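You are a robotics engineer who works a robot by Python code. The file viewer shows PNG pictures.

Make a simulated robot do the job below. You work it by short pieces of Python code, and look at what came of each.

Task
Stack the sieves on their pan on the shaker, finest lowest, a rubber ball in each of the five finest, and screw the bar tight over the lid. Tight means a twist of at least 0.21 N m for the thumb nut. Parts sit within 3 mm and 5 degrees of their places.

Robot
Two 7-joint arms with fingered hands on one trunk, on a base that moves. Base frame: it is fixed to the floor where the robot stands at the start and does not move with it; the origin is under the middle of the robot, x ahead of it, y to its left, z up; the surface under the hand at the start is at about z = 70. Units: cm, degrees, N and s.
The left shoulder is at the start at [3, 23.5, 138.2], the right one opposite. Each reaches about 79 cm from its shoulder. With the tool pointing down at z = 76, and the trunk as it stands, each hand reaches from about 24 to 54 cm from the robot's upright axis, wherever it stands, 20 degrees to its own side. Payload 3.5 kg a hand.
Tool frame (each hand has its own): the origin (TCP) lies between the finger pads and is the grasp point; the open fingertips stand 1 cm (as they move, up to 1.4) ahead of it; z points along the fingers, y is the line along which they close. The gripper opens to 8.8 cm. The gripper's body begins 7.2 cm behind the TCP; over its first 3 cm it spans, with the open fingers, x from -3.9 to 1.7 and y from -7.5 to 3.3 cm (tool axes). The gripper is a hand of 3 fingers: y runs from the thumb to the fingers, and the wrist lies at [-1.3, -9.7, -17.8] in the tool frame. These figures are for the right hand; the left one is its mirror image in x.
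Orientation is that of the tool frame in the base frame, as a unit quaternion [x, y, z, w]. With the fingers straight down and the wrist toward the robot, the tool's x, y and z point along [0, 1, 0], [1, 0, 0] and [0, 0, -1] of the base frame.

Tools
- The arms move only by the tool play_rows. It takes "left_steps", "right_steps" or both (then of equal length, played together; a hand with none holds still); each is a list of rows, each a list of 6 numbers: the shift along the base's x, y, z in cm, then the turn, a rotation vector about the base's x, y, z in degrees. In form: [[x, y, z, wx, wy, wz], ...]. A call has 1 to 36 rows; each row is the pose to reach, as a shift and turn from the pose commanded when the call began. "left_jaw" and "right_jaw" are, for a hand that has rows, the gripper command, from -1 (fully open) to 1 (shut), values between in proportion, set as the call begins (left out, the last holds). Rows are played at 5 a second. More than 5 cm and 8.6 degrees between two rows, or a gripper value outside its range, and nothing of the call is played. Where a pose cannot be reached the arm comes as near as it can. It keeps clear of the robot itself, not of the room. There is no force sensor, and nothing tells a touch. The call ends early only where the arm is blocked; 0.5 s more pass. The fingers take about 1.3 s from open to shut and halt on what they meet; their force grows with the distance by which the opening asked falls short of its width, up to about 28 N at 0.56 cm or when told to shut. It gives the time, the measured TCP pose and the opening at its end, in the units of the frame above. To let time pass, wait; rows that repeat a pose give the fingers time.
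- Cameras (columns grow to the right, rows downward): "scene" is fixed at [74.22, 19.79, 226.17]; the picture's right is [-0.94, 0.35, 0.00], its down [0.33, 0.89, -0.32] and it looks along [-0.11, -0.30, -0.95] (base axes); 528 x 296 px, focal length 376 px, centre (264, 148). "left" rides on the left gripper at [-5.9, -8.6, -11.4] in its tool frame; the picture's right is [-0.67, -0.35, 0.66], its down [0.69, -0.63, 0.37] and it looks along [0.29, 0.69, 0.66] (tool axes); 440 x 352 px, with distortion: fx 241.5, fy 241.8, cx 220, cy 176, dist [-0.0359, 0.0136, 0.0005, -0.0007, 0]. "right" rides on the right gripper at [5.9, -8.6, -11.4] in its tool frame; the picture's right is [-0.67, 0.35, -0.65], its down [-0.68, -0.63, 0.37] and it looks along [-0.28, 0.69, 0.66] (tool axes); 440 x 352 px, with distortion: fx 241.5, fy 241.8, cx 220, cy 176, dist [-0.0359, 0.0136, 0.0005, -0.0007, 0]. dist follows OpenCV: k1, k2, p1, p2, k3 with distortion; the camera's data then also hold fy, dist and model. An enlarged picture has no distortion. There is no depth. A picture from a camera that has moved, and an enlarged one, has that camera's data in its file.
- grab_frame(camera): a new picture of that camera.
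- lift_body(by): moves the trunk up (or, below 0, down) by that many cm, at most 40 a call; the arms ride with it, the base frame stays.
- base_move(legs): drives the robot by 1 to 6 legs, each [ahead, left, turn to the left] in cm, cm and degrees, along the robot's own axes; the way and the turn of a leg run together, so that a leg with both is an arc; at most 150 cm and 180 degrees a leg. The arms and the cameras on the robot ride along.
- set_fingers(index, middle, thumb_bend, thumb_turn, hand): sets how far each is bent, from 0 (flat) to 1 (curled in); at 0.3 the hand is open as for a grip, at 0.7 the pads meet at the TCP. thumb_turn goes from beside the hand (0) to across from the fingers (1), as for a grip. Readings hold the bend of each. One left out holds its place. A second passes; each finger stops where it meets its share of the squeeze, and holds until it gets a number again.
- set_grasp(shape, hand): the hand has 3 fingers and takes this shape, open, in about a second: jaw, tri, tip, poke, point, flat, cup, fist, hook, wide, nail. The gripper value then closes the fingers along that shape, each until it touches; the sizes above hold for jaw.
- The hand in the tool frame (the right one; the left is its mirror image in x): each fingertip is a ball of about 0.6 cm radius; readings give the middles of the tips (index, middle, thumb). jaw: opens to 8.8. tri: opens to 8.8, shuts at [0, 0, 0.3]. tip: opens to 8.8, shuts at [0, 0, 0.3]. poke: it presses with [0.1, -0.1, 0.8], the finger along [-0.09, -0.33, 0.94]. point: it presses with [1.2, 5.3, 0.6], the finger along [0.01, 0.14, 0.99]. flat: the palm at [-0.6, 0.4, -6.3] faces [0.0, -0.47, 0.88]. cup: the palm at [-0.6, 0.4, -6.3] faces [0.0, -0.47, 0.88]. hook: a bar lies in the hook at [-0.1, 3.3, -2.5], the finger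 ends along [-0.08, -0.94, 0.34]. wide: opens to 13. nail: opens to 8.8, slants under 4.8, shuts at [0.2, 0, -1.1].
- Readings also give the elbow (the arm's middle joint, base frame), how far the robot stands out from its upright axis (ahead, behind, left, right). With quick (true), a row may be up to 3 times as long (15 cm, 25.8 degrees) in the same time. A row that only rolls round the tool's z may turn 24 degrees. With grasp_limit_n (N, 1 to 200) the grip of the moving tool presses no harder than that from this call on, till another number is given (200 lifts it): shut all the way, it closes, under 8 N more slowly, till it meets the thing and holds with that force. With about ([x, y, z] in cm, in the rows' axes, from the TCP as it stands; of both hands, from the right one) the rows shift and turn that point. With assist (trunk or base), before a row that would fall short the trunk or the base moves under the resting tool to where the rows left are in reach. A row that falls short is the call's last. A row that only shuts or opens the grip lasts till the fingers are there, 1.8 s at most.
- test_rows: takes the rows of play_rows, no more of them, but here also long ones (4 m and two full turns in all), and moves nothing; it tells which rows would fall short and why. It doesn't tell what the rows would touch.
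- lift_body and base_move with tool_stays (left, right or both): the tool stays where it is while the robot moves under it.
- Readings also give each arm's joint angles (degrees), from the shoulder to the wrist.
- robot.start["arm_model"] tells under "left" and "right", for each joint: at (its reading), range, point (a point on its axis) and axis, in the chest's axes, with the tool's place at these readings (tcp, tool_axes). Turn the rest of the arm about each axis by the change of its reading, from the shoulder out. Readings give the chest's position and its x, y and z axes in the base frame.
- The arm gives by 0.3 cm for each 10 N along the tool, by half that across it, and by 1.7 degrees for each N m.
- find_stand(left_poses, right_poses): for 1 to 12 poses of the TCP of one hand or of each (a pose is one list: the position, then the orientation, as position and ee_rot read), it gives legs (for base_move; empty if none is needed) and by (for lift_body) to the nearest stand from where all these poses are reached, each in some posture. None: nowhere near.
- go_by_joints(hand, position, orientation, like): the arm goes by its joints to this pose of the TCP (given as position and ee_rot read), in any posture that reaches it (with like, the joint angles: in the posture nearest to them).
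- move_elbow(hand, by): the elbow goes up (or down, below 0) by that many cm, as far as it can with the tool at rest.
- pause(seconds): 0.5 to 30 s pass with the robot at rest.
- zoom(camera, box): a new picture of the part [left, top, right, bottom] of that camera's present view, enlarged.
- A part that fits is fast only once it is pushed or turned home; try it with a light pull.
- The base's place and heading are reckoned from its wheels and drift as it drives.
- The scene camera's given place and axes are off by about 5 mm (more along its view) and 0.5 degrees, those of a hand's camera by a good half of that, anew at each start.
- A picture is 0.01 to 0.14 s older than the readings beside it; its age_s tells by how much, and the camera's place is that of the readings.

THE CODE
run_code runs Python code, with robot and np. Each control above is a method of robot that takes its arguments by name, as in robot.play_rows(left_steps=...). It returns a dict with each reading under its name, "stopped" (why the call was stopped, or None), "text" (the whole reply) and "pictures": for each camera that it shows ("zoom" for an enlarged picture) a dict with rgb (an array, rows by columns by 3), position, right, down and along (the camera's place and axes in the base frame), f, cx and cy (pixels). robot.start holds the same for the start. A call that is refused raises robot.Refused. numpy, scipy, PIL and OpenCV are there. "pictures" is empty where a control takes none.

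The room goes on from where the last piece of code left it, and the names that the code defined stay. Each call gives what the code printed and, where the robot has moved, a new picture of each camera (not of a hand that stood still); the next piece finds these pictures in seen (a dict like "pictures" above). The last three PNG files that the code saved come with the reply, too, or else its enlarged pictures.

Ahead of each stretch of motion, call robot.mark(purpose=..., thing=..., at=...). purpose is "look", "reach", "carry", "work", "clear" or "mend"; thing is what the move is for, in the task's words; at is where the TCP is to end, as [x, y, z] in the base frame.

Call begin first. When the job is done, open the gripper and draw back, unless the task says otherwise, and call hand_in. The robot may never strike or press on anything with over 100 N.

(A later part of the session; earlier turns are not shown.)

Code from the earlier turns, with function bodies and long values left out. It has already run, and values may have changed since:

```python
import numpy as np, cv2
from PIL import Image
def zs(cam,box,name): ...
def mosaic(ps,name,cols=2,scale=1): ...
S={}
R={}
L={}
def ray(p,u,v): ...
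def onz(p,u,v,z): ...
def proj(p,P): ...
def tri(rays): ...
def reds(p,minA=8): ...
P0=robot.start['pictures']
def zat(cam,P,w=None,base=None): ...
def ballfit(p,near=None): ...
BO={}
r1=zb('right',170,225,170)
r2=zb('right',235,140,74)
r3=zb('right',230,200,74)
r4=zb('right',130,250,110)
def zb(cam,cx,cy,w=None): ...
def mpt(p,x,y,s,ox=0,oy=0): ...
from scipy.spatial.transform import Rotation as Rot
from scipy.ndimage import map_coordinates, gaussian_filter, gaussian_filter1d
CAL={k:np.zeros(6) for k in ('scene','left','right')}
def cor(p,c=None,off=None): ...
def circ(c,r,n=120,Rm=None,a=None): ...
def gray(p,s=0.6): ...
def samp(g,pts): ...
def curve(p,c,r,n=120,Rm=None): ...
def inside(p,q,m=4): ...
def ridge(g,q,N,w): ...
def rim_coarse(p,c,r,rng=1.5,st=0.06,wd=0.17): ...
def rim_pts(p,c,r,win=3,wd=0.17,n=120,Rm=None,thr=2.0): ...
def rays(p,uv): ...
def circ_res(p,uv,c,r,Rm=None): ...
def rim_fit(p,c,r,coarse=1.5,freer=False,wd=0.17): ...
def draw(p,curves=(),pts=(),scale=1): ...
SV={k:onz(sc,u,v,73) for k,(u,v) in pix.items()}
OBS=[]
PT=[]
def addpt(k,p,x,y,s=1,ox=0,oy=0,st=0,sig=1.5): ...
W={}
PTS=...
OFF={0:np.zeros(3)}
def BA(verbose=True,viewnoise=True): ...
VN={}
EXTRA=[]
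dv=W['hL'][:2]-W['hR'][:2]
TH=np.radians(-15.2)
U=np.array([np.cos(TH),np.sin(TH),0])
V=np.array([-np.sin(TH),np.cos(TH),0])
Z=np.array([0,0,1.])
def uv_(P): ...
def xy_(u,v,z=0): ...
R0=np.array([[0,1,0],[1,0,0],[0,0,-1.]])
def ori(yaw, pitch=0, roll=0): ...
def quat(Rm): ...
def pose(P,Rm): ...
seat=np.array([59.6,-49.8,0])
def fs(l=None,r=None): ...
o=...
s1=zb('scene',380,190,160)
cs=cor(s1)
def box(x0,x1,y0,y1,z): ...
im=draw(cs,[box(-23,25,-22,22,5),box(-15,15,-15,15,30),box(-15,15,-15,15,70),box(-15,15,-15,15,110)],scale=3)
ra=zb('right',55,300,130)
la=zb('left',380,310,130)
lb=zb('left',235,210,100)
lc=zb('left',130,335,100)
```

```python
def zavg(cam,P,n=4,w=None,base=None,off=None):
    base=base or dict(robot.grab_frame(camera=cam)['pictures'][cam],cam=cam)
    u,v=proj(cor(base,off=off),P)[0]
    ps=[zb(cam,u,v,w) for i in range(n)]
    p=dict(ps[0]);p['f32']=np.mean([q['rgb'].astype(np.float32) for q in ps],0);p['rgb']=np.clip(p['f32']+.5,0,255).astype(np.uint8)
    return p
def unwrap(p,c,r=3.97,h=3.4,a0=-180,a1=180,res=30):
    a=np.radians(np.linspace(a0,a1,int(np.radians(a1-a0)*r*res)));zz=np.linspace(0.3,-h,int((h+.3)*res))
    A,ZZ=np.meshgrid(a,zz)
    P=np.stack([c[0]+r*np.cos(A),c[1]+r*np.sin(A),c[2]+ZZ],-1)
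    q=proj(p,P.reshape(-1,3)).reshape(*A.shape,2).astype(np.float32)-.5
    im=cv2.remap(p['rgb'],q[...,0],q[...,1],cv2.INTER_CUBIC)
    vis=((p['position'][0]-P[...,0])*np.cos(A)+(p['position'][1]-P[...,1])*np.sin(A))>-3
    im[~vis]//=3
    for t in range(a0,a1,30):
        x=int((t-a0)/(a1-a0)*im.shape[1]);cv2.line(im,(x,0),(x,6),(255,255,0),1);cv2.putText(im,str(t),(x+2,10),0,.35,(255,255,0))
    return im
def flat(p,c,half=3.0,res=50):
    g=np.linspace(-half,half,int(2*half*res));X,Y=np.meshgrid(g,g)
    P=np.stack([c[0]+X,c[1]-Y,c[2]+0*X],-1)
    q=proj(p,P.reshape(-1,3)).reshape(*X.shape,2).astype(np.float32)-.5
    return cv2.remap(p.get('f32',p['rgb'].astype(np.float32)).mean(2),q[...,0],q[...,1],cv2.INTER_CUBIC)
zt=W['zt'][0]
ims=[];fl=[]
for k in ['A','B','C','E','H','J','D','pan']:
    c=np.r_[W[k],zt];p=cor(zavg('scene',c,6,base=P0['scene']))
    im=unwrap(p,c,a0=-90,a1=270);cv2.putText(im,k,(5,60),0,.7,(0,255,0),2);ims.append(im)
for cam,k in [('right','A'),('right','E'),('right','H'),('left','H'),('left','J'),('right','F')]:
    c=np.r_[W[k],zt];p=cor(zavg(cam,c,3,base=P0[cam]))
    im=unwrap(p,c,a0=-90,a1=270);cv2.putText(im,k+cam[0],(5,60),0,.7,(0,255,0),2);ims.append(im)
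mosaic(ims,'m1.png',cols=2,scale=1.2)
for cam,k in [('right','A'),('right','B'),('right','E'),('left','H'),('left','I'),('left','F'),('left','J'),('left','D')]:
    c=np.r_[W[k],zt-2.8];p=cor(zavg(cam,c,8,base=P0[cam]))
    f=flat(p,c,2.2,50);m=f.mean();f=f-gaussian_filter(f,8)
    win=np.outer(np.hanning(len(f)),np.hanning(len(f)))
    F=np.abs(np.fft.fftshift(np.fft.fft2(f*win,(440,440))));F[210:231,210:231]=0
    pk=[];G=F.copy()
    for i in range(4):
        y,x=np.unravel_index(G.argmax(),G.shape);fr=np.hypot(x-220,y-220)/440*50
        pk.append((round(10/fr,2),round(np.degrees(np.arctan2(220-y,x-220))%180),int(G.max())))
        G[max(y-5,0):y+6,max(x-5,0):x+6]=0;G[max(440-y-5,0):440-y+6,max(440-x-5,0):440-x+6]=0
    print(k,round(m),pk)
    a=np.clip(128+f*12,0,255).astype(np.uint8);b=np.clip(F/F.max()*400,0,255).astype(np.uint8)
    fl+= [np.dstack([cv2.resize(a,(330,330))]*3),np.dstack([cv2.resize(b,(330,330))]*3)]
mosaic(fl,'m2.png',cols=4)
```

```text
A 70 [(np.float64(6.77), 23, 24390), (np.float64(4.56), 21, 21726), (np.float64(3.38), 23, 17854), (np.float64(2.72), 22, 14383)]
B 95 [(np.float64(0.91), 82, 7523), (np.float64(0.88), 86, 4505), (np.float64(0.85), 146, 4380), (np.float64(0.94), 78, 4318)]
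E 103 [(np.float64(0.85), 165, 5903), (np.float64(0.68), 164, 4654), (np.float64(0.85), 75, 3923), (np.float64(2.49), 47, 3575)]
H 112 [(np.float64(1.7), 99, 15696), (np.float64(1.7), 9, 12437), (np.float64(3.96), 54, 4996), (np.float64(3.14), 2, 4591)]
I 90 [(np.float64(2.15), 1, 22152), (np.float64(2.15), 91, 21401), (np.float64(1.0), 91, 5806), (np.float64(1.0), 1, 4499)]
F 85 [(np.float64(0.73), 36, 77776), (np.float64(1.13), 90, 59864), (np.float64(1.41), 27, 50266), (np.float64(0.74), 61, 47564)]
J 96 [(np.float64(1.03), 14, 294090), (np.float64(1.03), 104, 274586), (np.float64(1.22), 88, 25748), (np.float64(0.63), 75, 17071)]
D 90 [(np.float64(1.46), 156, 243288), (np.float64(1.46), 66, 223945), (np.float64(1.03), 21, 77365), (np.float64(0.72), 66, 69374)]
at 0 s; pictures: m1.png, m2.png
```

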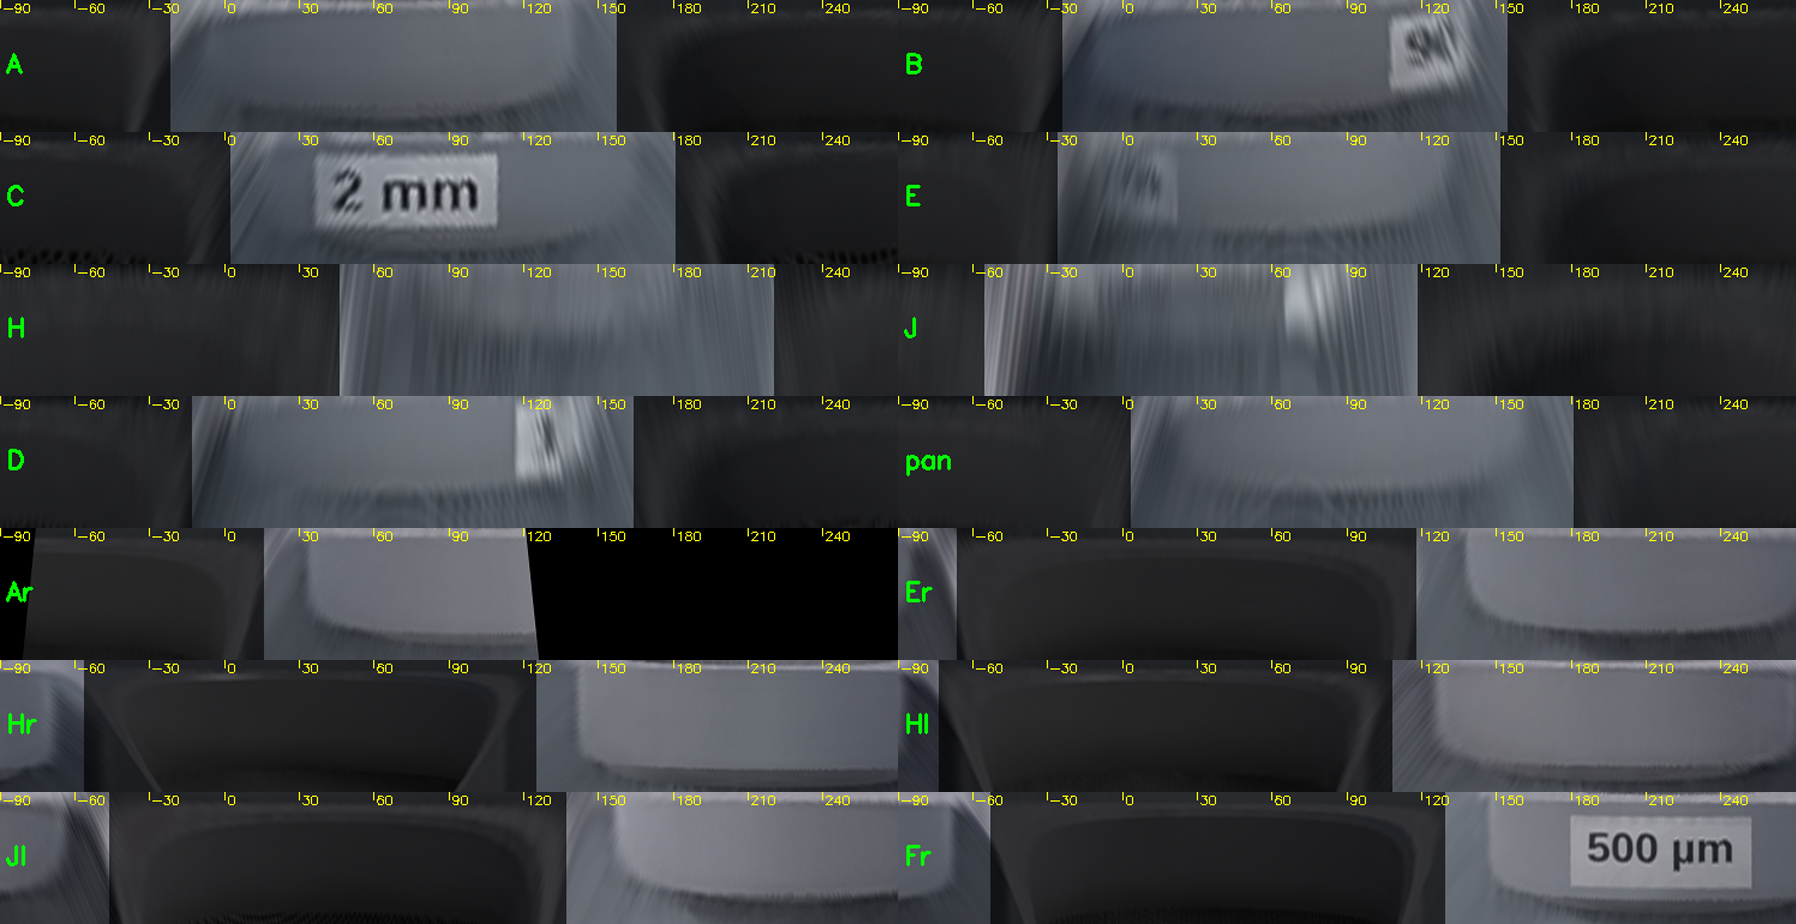

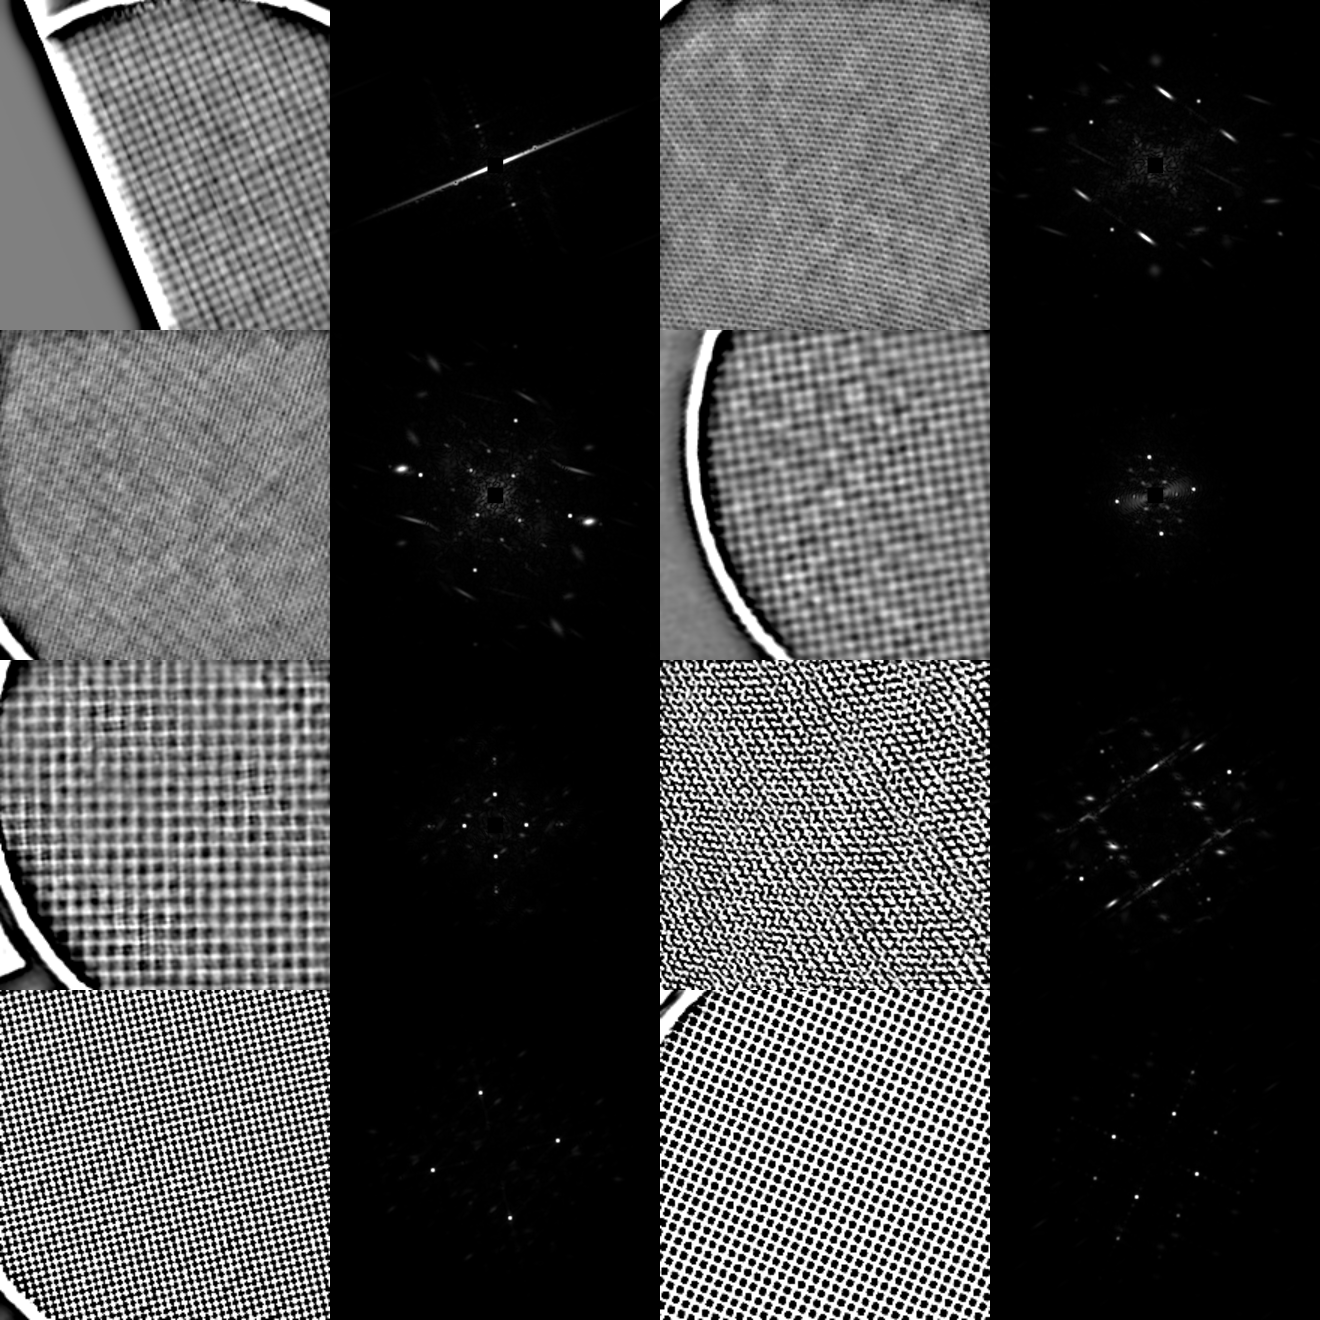

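```python
def prof1d(cam,k,ang,n=10):
    c=np.r_[W[k],zt-2.75];p=cor(zavg(cam,c,n,base=P0[cam]))
    g=np.linspace(-3.4,3.4,681);X,Y=np.meshgrid(g,g);a=np.radians(ang)
    P=np.stack([c[0]+X*np.cos(a)-Y*np.sin(a),c[1]+X*np.sin(a)+Y*np.cos(a),c[2]+0*X],-1)
    q=proj(p,P.reshape(-1,3)).reshape(*X.shape,2).astype(np.float32)-.5
    f=cv2.remap(p['f32'].mean(2),q[...,0],q[...,1],cv2.INTER_CUBIC)
    o=p['position'];Xr=P+(o-P)*(2.75/(o[2]-c[2]))
    m=(np.hypot(X,Y)<3.4)&(np.hypot(Xr[...,0]-c[0],Xr[...,1]-c[1])<3.5)&inside(p,q,3)
    mm=gaussian_filter(m.astype(float),12)**4*m
    mean=(f*mm).sum()/mm.sum()
    f=(f-gaussian_filter(f*m,25)/np.maximum(gaussian_filter(m*1.,25),1e-3))*mm
    fr=np.fft.rfftfreq(8192,0.1)
    A=np.sqrt(np.abs(np.fft.rfft(f.sum(0),8192))*np.abs(np.fft.rfft(f.sum(1),8192)))/mm.sum()*2
    from scipy.signal import find_peaks
    i,_=find_peaks(A,distance=20);i=[j for j in i if fr[j]>0.12];i=sorted(i,key=lambda j:-A[j])[:6]
    print(cam,k,round(mean),[(round(float(fr[j]),3),round(float(A[j]),2)) for j in i])
for cam,k,a in [('right','A',23),('scene','A',23),('right','B',56),('scene','B',56),('right','E',75),('scene','E',75),('left','H',9),('scene','H',9),('left','I',1),('scene','I',1),('left','F',36),('scene','F',36),('left','J',14),('scene','J',14),('left','D',66)]: prof1d(cam,k,a)
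Image.fromarray(np.zeros((8,8,3),np.uint8)).save('blank.png')
```

```text
right A 95 [(0.649, 0.54), (0.676, 0.26), (0.159, 0.21), (0.549, 0.17), (0.188, 0.16), (0.477, 0.15)]
scene A 80 [(0.396, 0.23), (0.128, 0.14), (0.153, 0.13), (0.256, 0.12), (0.217, 0.08), (0.447, 0.08)]
right B 87 [(1.168, 0.64), (0.143, 0.11), (0.167, 0.09), (0.223, 0.08), (1.196, 0.07), (1.141, 0.07)]
scene B 80 [(0.586, 1.02), (0.614, 0.09), (0.557, 0.08), (0.222, 0.08), (0.171, 0.07), (0.291, 0.06)]
right E 98 [(1.169, 0.65), (0.137, 0.13), (0.172, 0.1), (0.221, 0.1), (1.143, 0.09), (1.566, 0.08)]
scene E 86 [(0.585, 1.28), (0.15, 0.2), (0.123, 0.2), (0.187, 0.17), (0.613, 0.15), (0.559, 0.14)]
left H 104 [(0.585, 2.22), (0.56, 0.23), (0.609, 0.2), (0.157, 0.12), (0.483, 0.11), (0.525, 0.1)]
scene H 89 [(0.586, 1.75), (0.56, 0.2), (0.612, 0.19), (0.142, 0.13), (0.481, 0.09), (0.219, 0.08)]
left I 83 [(0.469, 3.16), (1.002, 0.66), (0.929, 0.52), (0.564, 0.4), (0.499, 0.31), (0.433, 0.29)]
scene I 69 [(0.468, 2.64), (0.553, 0.65), (0.52, 0.35), (1.003, 0.32), (0.439, 0.3), (0.914, 0.25)]
left F 84 [(1.375, 6.52), (0.825, 2.49), (0.549, 1.45), (1.1, 1.15), (1.348, 0.81), (1.401, 0.81)]
scene F 72 [(0.653, 2.97), (0.552, 0.8), (0.399, 0.64), (0.825, 0.46), (0.725, 0.45), (0.626, 0.43)]
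left J 88 [(0.969, 20.79), (0.944, 4.55), (0.994, 4.39), (0.908, 1.85), (0.51, 1.38), (0.455, 1.09)]
scene J 86 [(0.969, 2.06), (0.502, 1.93), (0.452, 0.67), (0.414, 0.43), (0.914, 0.25), (1.01, 0.22)]
left D 87 [(0.687, 36.33), (1.375, 4.63), (0.715, 4.22), (0.659, 3.62), (0.825, 1.8), (0.549, 1.53)]
at 0 s; pictures: blank.png
```

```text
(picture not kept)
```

```python
AM=robot.start['arm_model']
def rotm(a,t):
    K=np.array([[0,-a[2],a[1]],[a[2],0,-a[0]],[-a[1],a[0],0]]);return np.eye(3)+np.sin(t)*K+(1-np.cos(t))*K@K
class Arm:
    def __init__(s,h):
        m=AM[h];s.h=h;s.q0=np.array(m['at']);s.lim=np.array(m['range']);s.pt=np.array(m['point']);s.ax=np.array(m['axis']);s.ax/=np.linalg.norm(s.ax,axis=1)[:,None]
        s.tcp=np.array(m['tcp']);T=np.array(m['tool_axes']).T;u,_,vt=np.linalg.svd(T);s.T=u@vt
    def fk(s,q):
        Rm=np.eye(3);t=np.zeros(3);pts=[];axs=[]
        for i in range(7):
            pts.append(Rm@s.pt[i]+t);axs.append(Rm@s.ax[i])
            Ri=rotm(s.ax[i],np.radians(q[i]-s.q0[i]));t=t+Rm@(s.pt[i]-Ri@s.pt[i]);Rm=Rm@Ri
        return Rm@s.tcp+t,Rm@s.T,np.array(pts),np.array(axs)
    def ik(s,P,Rm,q,it=60,pull=0.0,mar=3):
        q=np.array(q,float);lo=s.lim[:,0]+mar;hi=s.lim[:,1]-mar
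        for k in range(it):
            p,Rr,pts,axs=s.fk(q)
            e=np.r_[P-p,20*Rot.from_matrix(Rm@Rr.T).as_rotvec()]
            n=np.linalg.norm(e)
            if n<0.03: break
            J=np.vstack([np.cross(axs,p-pts).T,20*axs.T])
            e=e*min(1,10/n)
            dq=J.T@np.linalg.solve(J@J.T+1.0*np.eye(6),e)
            act=((q<=lo)&(dq<0))|((q>=hi)&(dq>0))
            if act.any():
                J[:,act]=0;dq=J.T@np.linalg.solve(J@J.T+1.0*np.eye(6),e)
            q=np.clip(q+np.degrees(dq),lo,hi)
        return q,n,pts
ARM={h:Arm(h) for h in AM}
for h in ARM:
    a=ARM[h];p,Rr,pts,axs=a.fk(a.q0)
    print(h,'tool pts',(pts[4:]-p)@Rr,'axes',axs[4:]@Rr, np.linalg.norm(pts[3]-pts[1]),np.linalg.norm(pts[5]-pts[3]))
def rel(P,Rm,st):
    u0,v0,hd,dz=st;Rz=Rot.from_euler('z',hd,degrees=True).as_matrix()
    return Rz.T@(np.array(P)-xy_(u0,v0))-Z*dz,Rz.T@Rm
def tst(h,P,Rm,st):
    p,Rr=rel(P,Rm,st);p0=np.array(robot.start[h+'_position']);Rs=Rot.from_quat(robot.start[h+'_ee_rot']).as_matrix()
    row=list(p-p0)+list(np.degrees(Rot.from_matrix(Rr@Rs.T).as_rotvec()))
    o=robot.test_rows(**{h+'_steps':[[float(a) for a in row]]})
    return o
st=(27,-14,-15.2,-25)
o=tst('left',[*W['H'],72.5],ori(0),st);print(o.keys(),o['text'])
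for nm,h,P,yw in [('pan','left',[*W['pan'],72.5],-60),('seat','left',[*seat[:2],78],-55),('seat top','left',[*seat[:2],112],-55),('J','left',[*W['J'],72.5],-15),('E','left',[*W['E'],72.5],-80),('E','right',[*W['E'],72.5],40),('A','right',[*W['A'],72.5],60),('B','right',[*W['B'],72.5],30),('C','right',[*W['C'],72.5],10),('lid','right',[*W['knob'][:2],72.5],10),('b1','right',[*W['b1'][:2],71.7],50),('b4','left',[*W['b4'][:2],71.7],-70),('b2','left',[*W['b2'][:2],71.7],-40)]:
    print(nm,h,yw,tst(h,P,ori(yw),st)['text'].split('\n')[0])
```

```text
left tool pts [[ 20.55 -10.12 -15.33]
 [  1.28  -9.68 -17.79]
 [  1.27  -6.37 -13.39]] axes [[ 0.99 -0.02  0.13]
 [ 0.48 -0.88  0.03]
 [-0.   -0.6  -0.8 ]] 30.257399095097384 28.731380057351924
right tool pts [[-10.98 -25.03 -24.73]
 [ -1.27  -9.69 -17.79]
 [ -1.27  -6.38 -13.39]] axes [[ 0.5   0.79  0.36]
 [-0.4   0.91 -0.06]
 [-0.    0.6   0.8 ]] 30.249234701063095 28.727218800294608
dict_keys(['stopped', 'text', 'every row is in reach', 'left fingertips at the last pose, as now bent (base frame)', 'pictures']) every row is in reach
left fingertips at the last pose, as now bent (base frame): [[60.4, 43.3, 97.5], [60.2, 44.7, 97.4], [50.8, 41.2, 97.6]]
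pan left -60 every row is in reach
seat left -55 every row is in reach
seat top left -55 every row is in reach
J left -15 every row is in reach
E left -80 every row is in reach
E right 40 every row is in reach
A right 60 every row is in reach
B right 30 every row is in reach
C right 10 every row is in reach
lid right 10 right hand would fall short: row 1 (row 1: the arm is stretched; short by 11.0 cm and 6.0 degrees; the last pose is in reach with the trunk moved by -30.0 cm; with assist the robot looks for a place from which the rows are in reach)
b1 right 50 every row is in reach
b4 left -70 every row is in reach
b2 left -40 every row is in reach
at 0 s; pictures: scene
```

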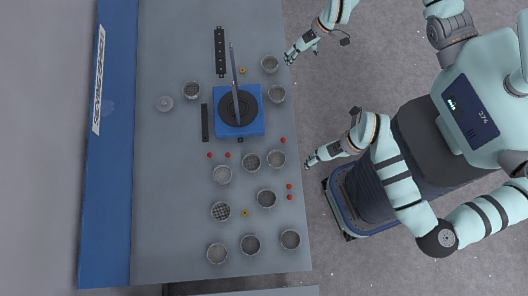

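```python
def tstb(h,P,Rm):
    p0=np.array(robot.start[h+'_position']);Rs=Rot.from_quat(robot.start[h+'_ee_rot']).as_matrix()
    row=list(np.array(P)-p0)+list(np.degrees(Rot.from_matrix(Rm@Rs.T).as_rotvec()))
    return robot.test_rows(**{h+'_steps':[[float(a) for a in row]]})['text'].split('\n')[0]
import re
for z in (110,90,73):
    for x in (66,70,74,78,82,86,90):
        t=tstb('right',[x,-23,z],ori(0))
        m=re.search('trunk moved by (\S+)',t)
        print(z,x,m.group(1) if m else t[-120:])
```

```text
code16:10: SyntaxWarning: invalid escape sequence '\S'
  m=re.search('trunk moved by (\S+)',t)
110 66 every row is in reach
110 70 every row is in reach
110 74 -15.0
110 78 -15.0;
110 82 th the base 20.0 cm ahead and 0.0 to the left; with assist the robot looks for a place from which the rows are in reach)
110 86 th the base 20.0 cm ahead and 0.0 to the left; with assist the robot looks for a place from which the rows are in reach)
110 90 -30.0;
90 66 -15.0
90 70 -20.0
90 74 -30.0
90 78 -35.0
90 82 -35.0
90 86 -30.0;
90 90 -30.0;
73 66 -25.0
73 70 -30.0
73 74 -35.0
73 78 -40.0
73 82 -35.0
73 86 -30.0;
73 90 -30.0;
at 0 s; pictures: scene
```

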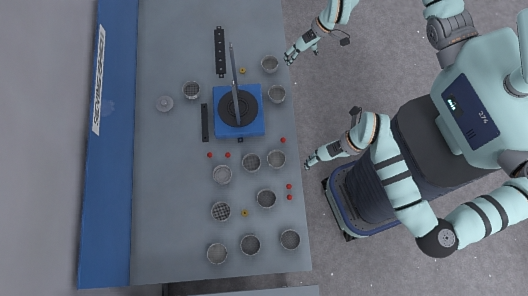

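```python
for x,z in [(74,110),(78,110),(82,90),(82,73),(86,73),(90,73)]:
    print(x,z,tstb('right',[x,-23,z],ori(0)))
for x,z in [(66,73),(70,73),(74,73),(78,73),(82,73),(90,73),(74,90),(74,110),(70,60),(60,50)]:
    o=robot.find_stand(right_poses=[pose([x,-23,z],ori(0))]);print(x,z,o['legs'],o['by'])
```

```text
74 110 right hand would fall short: row 1 (row 1: the arm is stretched; short by 3.2 cm and 0.0 degrees; the last pose is in reach with the trunk moved by -15.0 cm; with assist the robot looks for a place from which the rows are in reach)
78 110 right hand would fall short: row 1 (row 1: the arm is stretched; short by 7.5 cm and 0.0 degrees; no clear posture reaches the last pose from here; it does with the base 10.0 cm ahead and 0.0 to the left and the trunk moved by -15.0; with assist the robot looks for a place from which the rows are in reach)
82 90 right hand would fall short: row 1 (row 1: the arm is stretched; short by 17.7 cm and 0.0 degrees; the last pose is in reach with the trunk moved by -35.0 cm; with assist the robot looks for a place from which the rows are in reach)
82 73 right hand would fall short: row 1 (row 1: the arm is stretched; short by 26.5 cm and 0.0 degrees; the last pose is in reach with the trunk moved by -35.0 cm; with assist the robot looks for a place from which the rows are in reach)
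86 73 right hand would fall short: row 1 (row 1: the arm is stretched; short by 30.0 cm and 0.0 degrees; no clear posture reaches the last pose from here; it does with the base 20.0 cm ahead and 0.0 to the left and the trunk moved by -30.0; with assist the robot looks for a place from which the rows are in reach)
90 73 right hand would fall short: row 1 (row 1: the arm is stretched; short by 33.6 cm and 0.0 degrees; no clear posture reaches the last pose from here; it does with the base 20.0 cm ahead and 0.0 to the left and the trunk moved by -30.0; with assist the robot looks for a place from which the rows are in reach)
66 73 [] -40.0
70 73 [] -40.0
74 73 [[7.5, 0.0, 0.0]] -40.0
78 73 [[7.5, 0.0, 0.0]] -40.0
82 73 [[15.0, 0.0, 0.0]] -40.0
90 73 [[22.5, 0.0, 0.0]] -40.0
74 90 [[15.0, 0.0, 0.0]] -20.0
74 110 [[22.5, 0.0, 0.0]] 0.0
70 60 [[7.5, 0.0, 0.0]] -40.0
60 50 [] -40.0
at 0 s; pictures: scene
```

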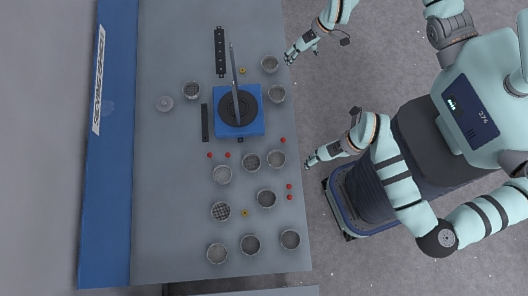

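```python
robot.mark(purpose='reach',thing='pan',at=[75.4,-24.0,72.5])
LAST=robot.lift_body(by=-22)
print(LAST['text'])
```

```text
clock: 3.3
left_position: [46.56, -3.78, 102.12]
left_ee_rot: [0.707, 0.707, 0.001, 0.0]
left_width: 8.77
left_shape: jaw
left_bend: [0.3, 0.3, 0.3, 0.97]
left_fingertips: [[-0.52, 4.88, 0.11], [0.9, 4.97, 0.23], [0.01, -5.03, 0.02]]
left_joint angles: [112.5, 35.1, -82.7, 108.9, 99.8, -102.5, 132.5]
left_elbow: [36.19, 26.18, 124.68]
right_position: [37.94, -39.08, 97.44]
right_ee_rot: [0.707, 0.707, 0.001, 0.0]
right_width: 8.75
right_shape: jaw
right_bend: [0.3, 0.3, 0.3, 0.97]
right_fingertips: [[0.57, 4.95, 0.17], [-0.91, 5.07, 0.32], [0.02, -5.05, 0.12]]
right_joint angles: [19.8, 136.5, -35.5, 136.1, 71.8, -20.1, 70.8]
right_elbow: [6.88, -45.88, 133.93]
trunk travel left (down, up): [-21.7, 23.8]
robot x, y, heading: [0.07, -0.11, 0.0]
stands out: [53.0, 23.0, 31.8, 53.5]
chest position: [1.74, -0.23, 113.99]
chest axes: [[0.9883, 0.0002, -0.1525], [0.0, 1.0, 0.0013], [0.1525, -0.0013, 0.9883]]
at 3 s; pictures: scene, right, left
```

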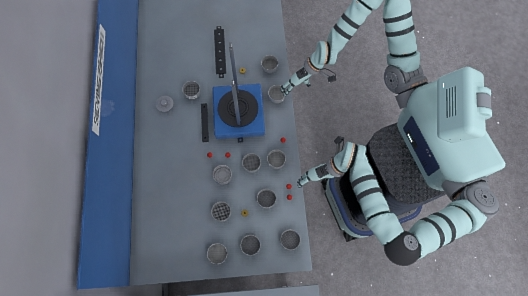

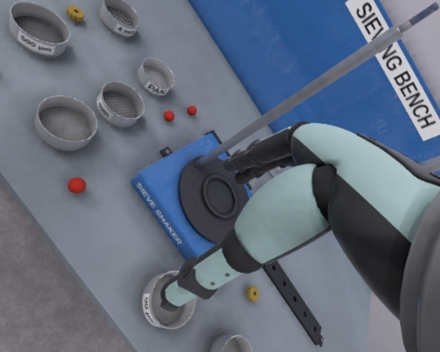

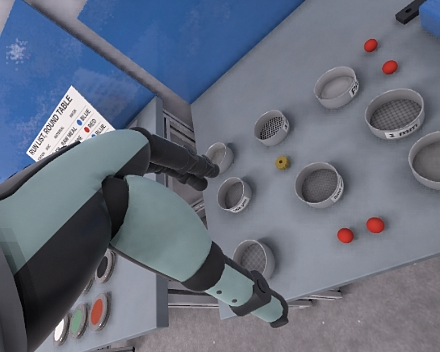

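```python
ST=0; VID=[0]
def frame(cam):
    p=dict(robot.grab_frame(camera=cam)['pictures'][cam]);p['cam']=cam;return p
def zw(cam,Pw,size=None,base=None,w=None):
    # enlarged picture round world point Pw; size = width in cm to cover
    base=base or frame(cam);cb=cor(base,off=OFF[ST] if cam!='scene' else None)
    d=(np.array(Pw)-cb['position'])@cb['along']
    if d<2: return None
    u,v=proj(cb,Pw)[0];Wd,H=(528,296) if cam=='scene' else (440,352)
    if not(-20<u<Wd+20 and -20<v<H+20): return None
    if w is None:
        if size is None: w=Wd/6
        else:
            q=proj(cb,np.array(Pw)+np.vstack([np.eye(3),-np.eye(3)])*size/2)
            w=min(Wd-1,max(Wd/6,np.ptp(q[:,0]),np.ptp(q[:,1])*Wd/H))
    return zb(cam,u,v,w)
def cw(p): return cor(p,off=OFF[ST] if p['cam']!='scene' else None)
def wc(k): return np.r_[W[k],W['zt'][0]] if len(W[k])==2 else W[k].copy()
def observe(cam,keys,coarse=0.8,minn=45,add=True):
    base=frame(cam);VID[0]+=1;ims=[]
    for k in keys:
        c=wc(k)
        if k[0]=='b' and len(k)==2:
            p=zw(cam,c,5,base)
            if p is None: continue
            try: cc,a=ballfit(p,proj(cw(p),c)[0])
            except Exception: continue
            # centre of the sphere from its outline
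            im=p['rgb'].astype(float)
            m=((im[...,0]-im[...,1]>22)&(im[...,0]>im[...,1]*1.35)&(im[...,0]>im[...,2]*1.35)).astype(np.uint8)
            n,l=cv2.connectedComponents(m);yy,xx=np.nonzero(l==l[int(cc[1]),int(cc[0])])
            d=rays(p,np.stack([xx+.5,yy+.5],1));nn=np.linalg.norm(d,axis=1);wt=1/nn**3
            dm=(d/nn[:,None]*wt[:,None]).sum(0);dm/=np.linalg.norm(dm);om=wt.sum()/p['f']**2
            uv=proj(p,p['position']+dm*50)[0];dist=np.linalg.norm(cw(p)['position']-c)
            X=onz(cw(p),*uv,c[2]);dia=2*dist*np.sqrt(om/np.pi)
            print(cam,k,X[:2]-c[:2],'dia',round(dia,2))
            if add and 2.2<dia<2.6 and np.linalg.norm(X-c)<2.5:
                if cam!='scene': p['vid']=VID[0]
                PT.append(dict(p=p,k=k,uv=uv,st=ST if cam!='scene' else 0,s=1.0))
            continue
        p=zw(cam,c,11,base)
        if p is None: continue
        q=cw(p)
        if inside(q,proj(q,circ(c,3.9))).mean()<0.45: continue
        c2,r,uv,e=rim_fit(q,c,W['rm'][0],coarse)
        print(cam,k,(c2-c)[:2],len(uv),round(e,2))
        ims.append(draw(p,[],uv))
        if add and len(uv)>=minn:
            if cam!='scene': p['vid']=VID[0]
            OBS.append(dict(p=p,k=k,uv=uv,st=ST if cam!='scene' else 0))
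    return ims
ims=observe('left',['I','J','G','F','pan','D','E','b2','b3','b4','b5'])+observe('right',['G','F','E','D','pan','B','b1','b2','b3'])
mosaic(ims,'m1.png',cols=5,scale=.8)
BA()
s1=zb('scene',390,175,200);cs=cor(s1)
Image.fromarray(draw(cs,[box(-15,15,-15,15,30),box(-15,15,-15,15,70),box(-15,15,-15,15,90)],scale=3)).save('m2.png')
```

```text
left I [-0.35 -0.06] 120 0.4
left J [-0.32 -0.05] 69 0.49
left G [-0.33 -0.01] 114 0.55
left F [-0.32 -0.02] 111 0.46
left pan [-0.32 -0.01] 106 0.51
left D [-0.31 -0.01] 112 0.57
left E [-0.31 -0.01] 47 0.58
left b2 [-0.29 -0.01] dia 2.39
left b3 [-0.28 -0.01] dia 2.39
left b4 [-0.28 -0.02] dia 2.39
left b5 [-0.29 -0.02] dia 2.39
right G [0.04 0.03] 82 0.56
right F [ 0.01 -0.02] 96 0.56
right E [0.01 0.  ] 105 0.5
right D [0.02 0.02] 114 0.48
right pan [0.02 0.04] 118 0.59
right B [0.02 0.08] 87 0.42
right b1 [0.04 0.01] dia 2.38
right b2 [0.09 0.05] dia 2.36
right b3 [0.06 0.02] dia 2.37
W A [ 37.98 -67.49] +- [0.25 0.21]
W B [ 40.32 -51.76] +- [0.23 0.2 ]
W C [ 76.26 -66.89] +- [0.26 0.24]
W pan [ 75.34 -24.04] +- [0.21 0.23]
W D [ 62.1  -24.74] +- [0.2  0.21]
W E [ 51.56 -22.66] +- [0.2 0.2]
W F [61.43 -8.11] +- [0.2  0.21]
W G [80.57 -9.37] +- [0.21 0.24]
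W H [87.1   5.81] +- [0.22 0.25]
W I [73.77  7.22] +- [0.22 0.23]
W J [58.24 10.69] +- [0.22 0.21]
W zt [74.02] +- [0.22]
W rm [3.87] +- [0.]
W b1 [ 45.48 -30.33  71.58] +- [0.21 0.2  0.22]
W b2 [ 77.81 -34.7   71.58] +- [0.22 0.23 0.22]
W b3 [ 70.47 -32.03  71.58] +- [0.21 0.22 0.22]
W b4 [ 50.69 -10.06  71.58] +- [0.2  0.2  0.22]
W b5 [52.12 -5.69 71.58] +- [0.2  0.21 0.22]
W shL [ 61.56 -42.38 110.58] +- [0.23 0.22 0.23]
W knob [ 89.78 -65.18  72.91] +- [0.29 0.29 0.29]
W hR [ 73.42 -57.52  71.51] +- [0.26 0.25 0.28]
W hL [ 77.32 -43.04  71.51] +- [0.24 0.26 0.28]
W n2 [71.79 -5.84 72.1 ] +- [0.22 0.23 0.25]
C scene [ 0.15  0.14 -0.52  0.58  0.19 -0.13] +- [0.06 0.08 0.17 0.28 0.24 0.25]
C left [ 0.2   0.35 -0.08 -0.14 -0.25  0.33] +- [0.12 0.07 0.12 0.21 0.2  0.2 ]
C right [ 0.05  0.14 -0.    0.03  0.25 -0.16] +- [0.12 0.07 0.12 0.21 0.2  0.21]
res []
at 3 s; pictures: m1.png, m2.png
```

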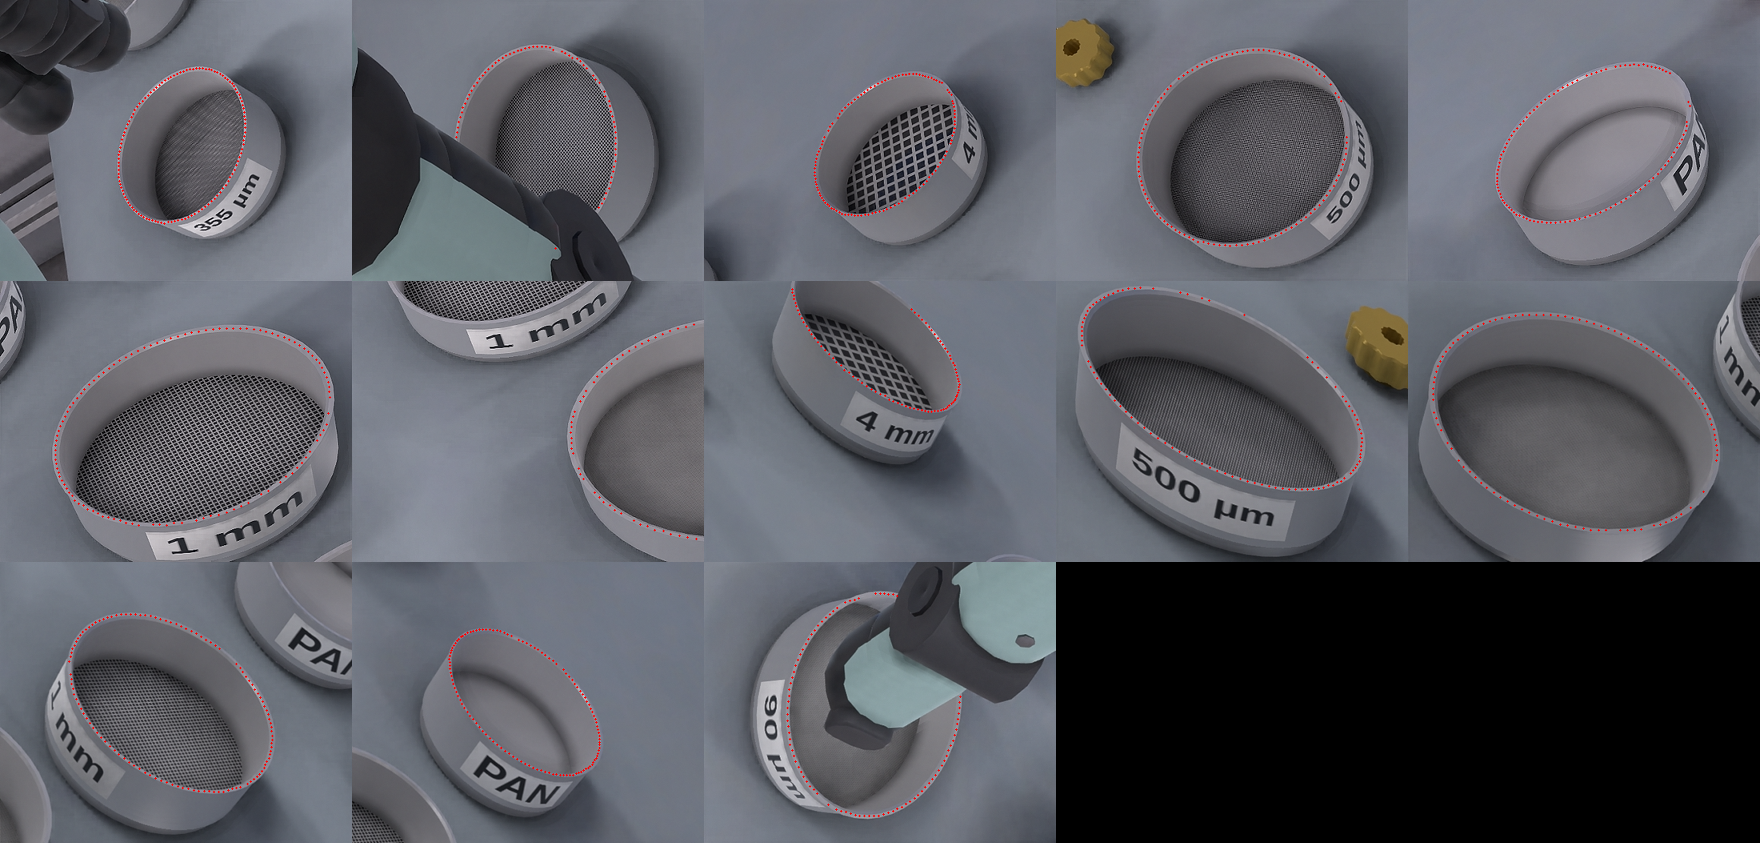

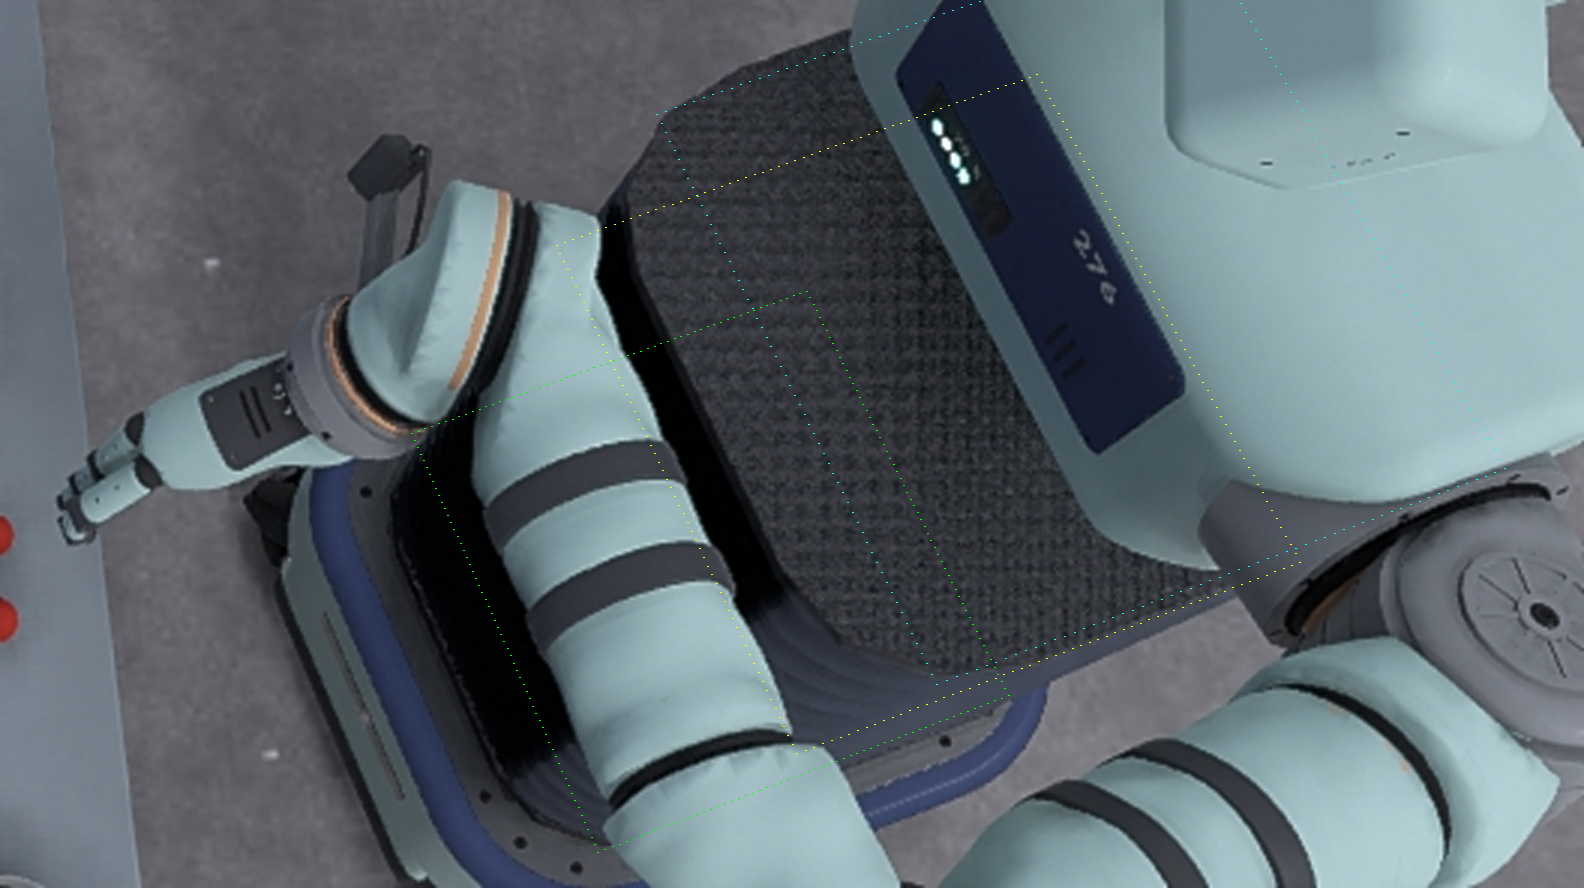

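```python
for z in (75,80,85,90,95):
    print(z,[onz(cs,x/3,y/3,z)[:2] for x,y in [(745,65),(850,30),(630,235),(780,575),(950,675),(1040,662)]])
ZT=W['b1'][2]-1.2;print('table',ZT)
e=[onz(cs,x/3,y/3,ZT) for x,y in [(42,0),(138,880)]];print([uv_(a) for a in e])
# hand geometry from the side: right hand in the scene picture
s2=zb('scene',312,68,100);s3=zb('scene',330,165,100)
def toolgrid(p,h,rd,xs=(0,)):
    P=np.array(rd[h+'_position']);Rm=Rot.from_quat(rd[h+'_ee_rot']).as_matrix();C=[]
    for z in (0,-5,-10,-15,-20):
        C.append(np.array([P+Rm@[0,y,z] for y in np.linspace(-15,8,93)]))
    for y in (-15,-10,-5,0,5):
        C.append(np.array([P+Rm@[0,y,z] for z in np.linspace(-22,2,97)]))
    return C
mosaic([draw(cor(s2),toolgrid(s2,'right',LAST),scale=2),draw(cor(s3),toolgrid(s3,'left',LAST),scale=2)],'m1.png',cols=1)
```

```text
75 [array([  2.7 , -19.86]), array([ -3.68, -19.76]), array([ 12.89, -13.04]), array([13.56,  6.53]), array([ 7.67, 14.22]), array([ 3.01, 15.2 ])]
80 [array([  5.05, -18.53]), array([ -1.12, -18.44]), array([ 14.9 , -11.94]), array([15.55,  6.99]), array([ 9.86, 14.42]), array([ 5.35, 15.37])]
85 [array([  7.4 , -17.21]), array([  1.44, -17.12]), array([ 16.91, -10.84]), array([17.54,  7.44]), array([12.04, 14.62]), array([ 7.69, 15.53])]
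90 [array([  9.75, -15.88]), array([  4. , -15.8]), array([18.92, -9.74]), array([19.53,  7.89]), array([14.23, 14.82]), array([10.02, 15.7 ])]
95 [array([ 12.1 , -14.56]), array([  6.56, -14.48]), array([20.94, -8.65]), array([21.52,  8.34]), array([16.41, 15.01]), array([12.36, 15.86])]
table 70.38209951454456
[array([ 45.29, -27.45]), array([45.85, 22.03])]
at 3 s; pictures: m1.png
```

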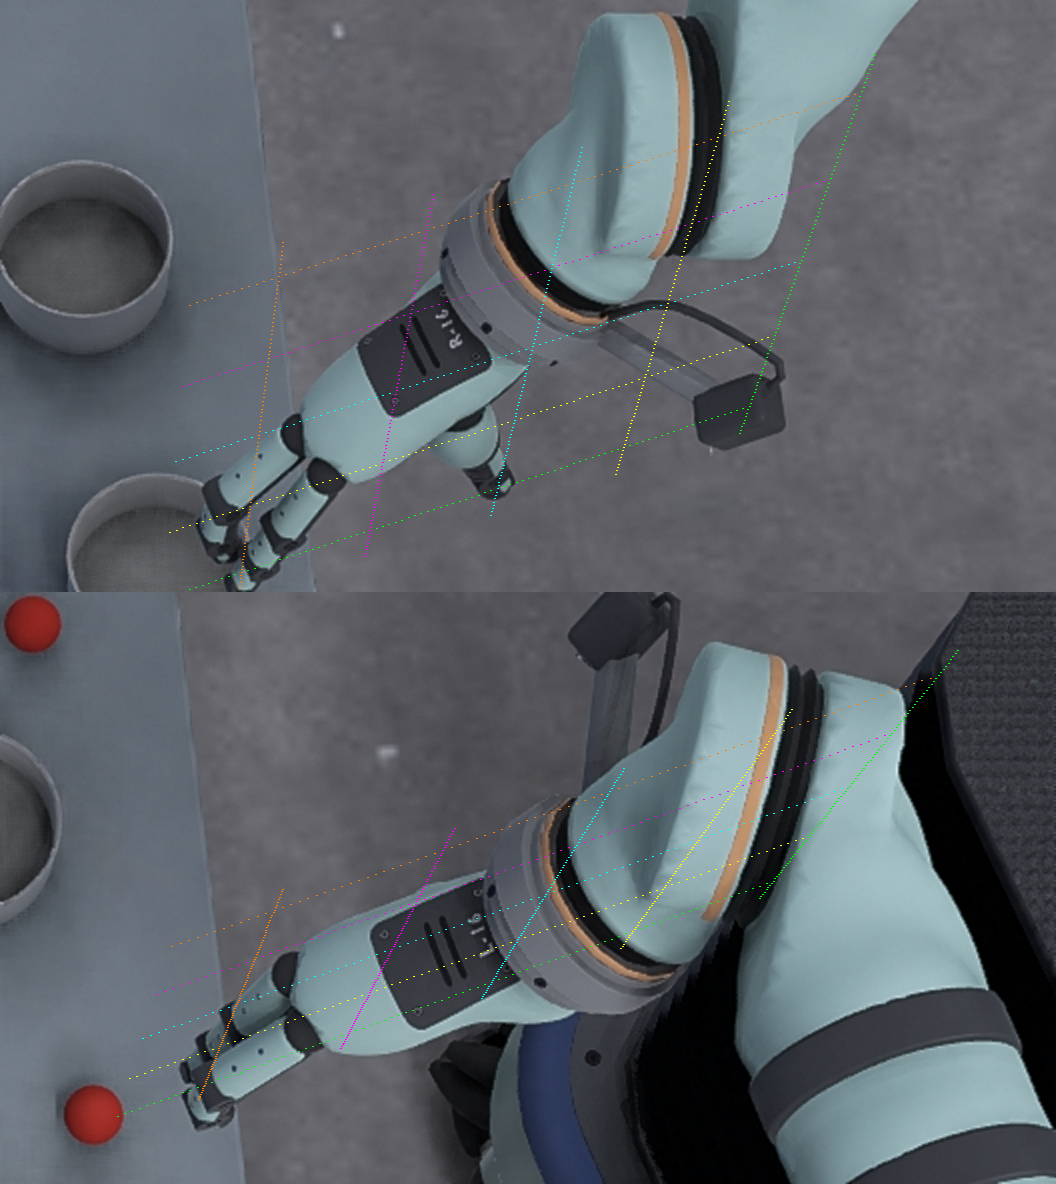

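```python
def edge_pts(p,c,r,win=3,pol=0,n=120,Rm=None,thr=1.0,amask=None,sg=0.8):
    g=gray(p,sg) if 'f32' not in p else gaussian_filter(p['f32'].mean(2),sg)
    q,N,s=curve(p,c,r,n,Rm);ts=np.arange(-win,win+.01,.2);T=np.stack([-N[:,1],N[:,0]],1)
    V=np.stack([sum(samp(g,q+N*(t+1)+T*k)-samp(g,q+N*(t-1)+T*k) for k in (-2,-1,0,1,2))/5 for t in ts],1)
    V=np.abs(V) if pol==0 else V*pol
    i=V.argmax(1);ok=(V.max(1)>thr)&(i>0)&(i<len(ts)-1)&inside(p,q,8)
    if amask is not None: ok&=amask(np.linspace(0,360,n,endpoint=False))
    return (q+N*ts[i][:,None])[ok]
seat=np.array([59.55,-49.65,76.3])
pa=zw('scene',seat,24);pb=zw('right',seat,24);pc=zw('right',seat,11);pd=zw('scene',seat,11)
cv_=[circ(seat,4.6,200),circ(seat,3.9,200),circ(seat-Z*.6,9.2,300)]
mosaic([draw(cw(p),cv_,scale=2) for p in (pa,pb,pd,pc)],'m1.png')
c=wc('F');p=zw('right',c-Z*1.5,11);c2=wc('D');p2=zw('right',c2-Z*1.5,11)
f=lambda c:[circ(c,3.98,200),circ(c-Z*3,3.98,200),circ(c-Z*3.6,3.65,200),circ(c-Z*2.8,3.78,200)]
mosaic([draw(cw(p),f(c),scale=2),draw(cw(p2),f(c2),scale=2)],'m2.png')
```

```text
at 3 s; pictures: m2.png
```

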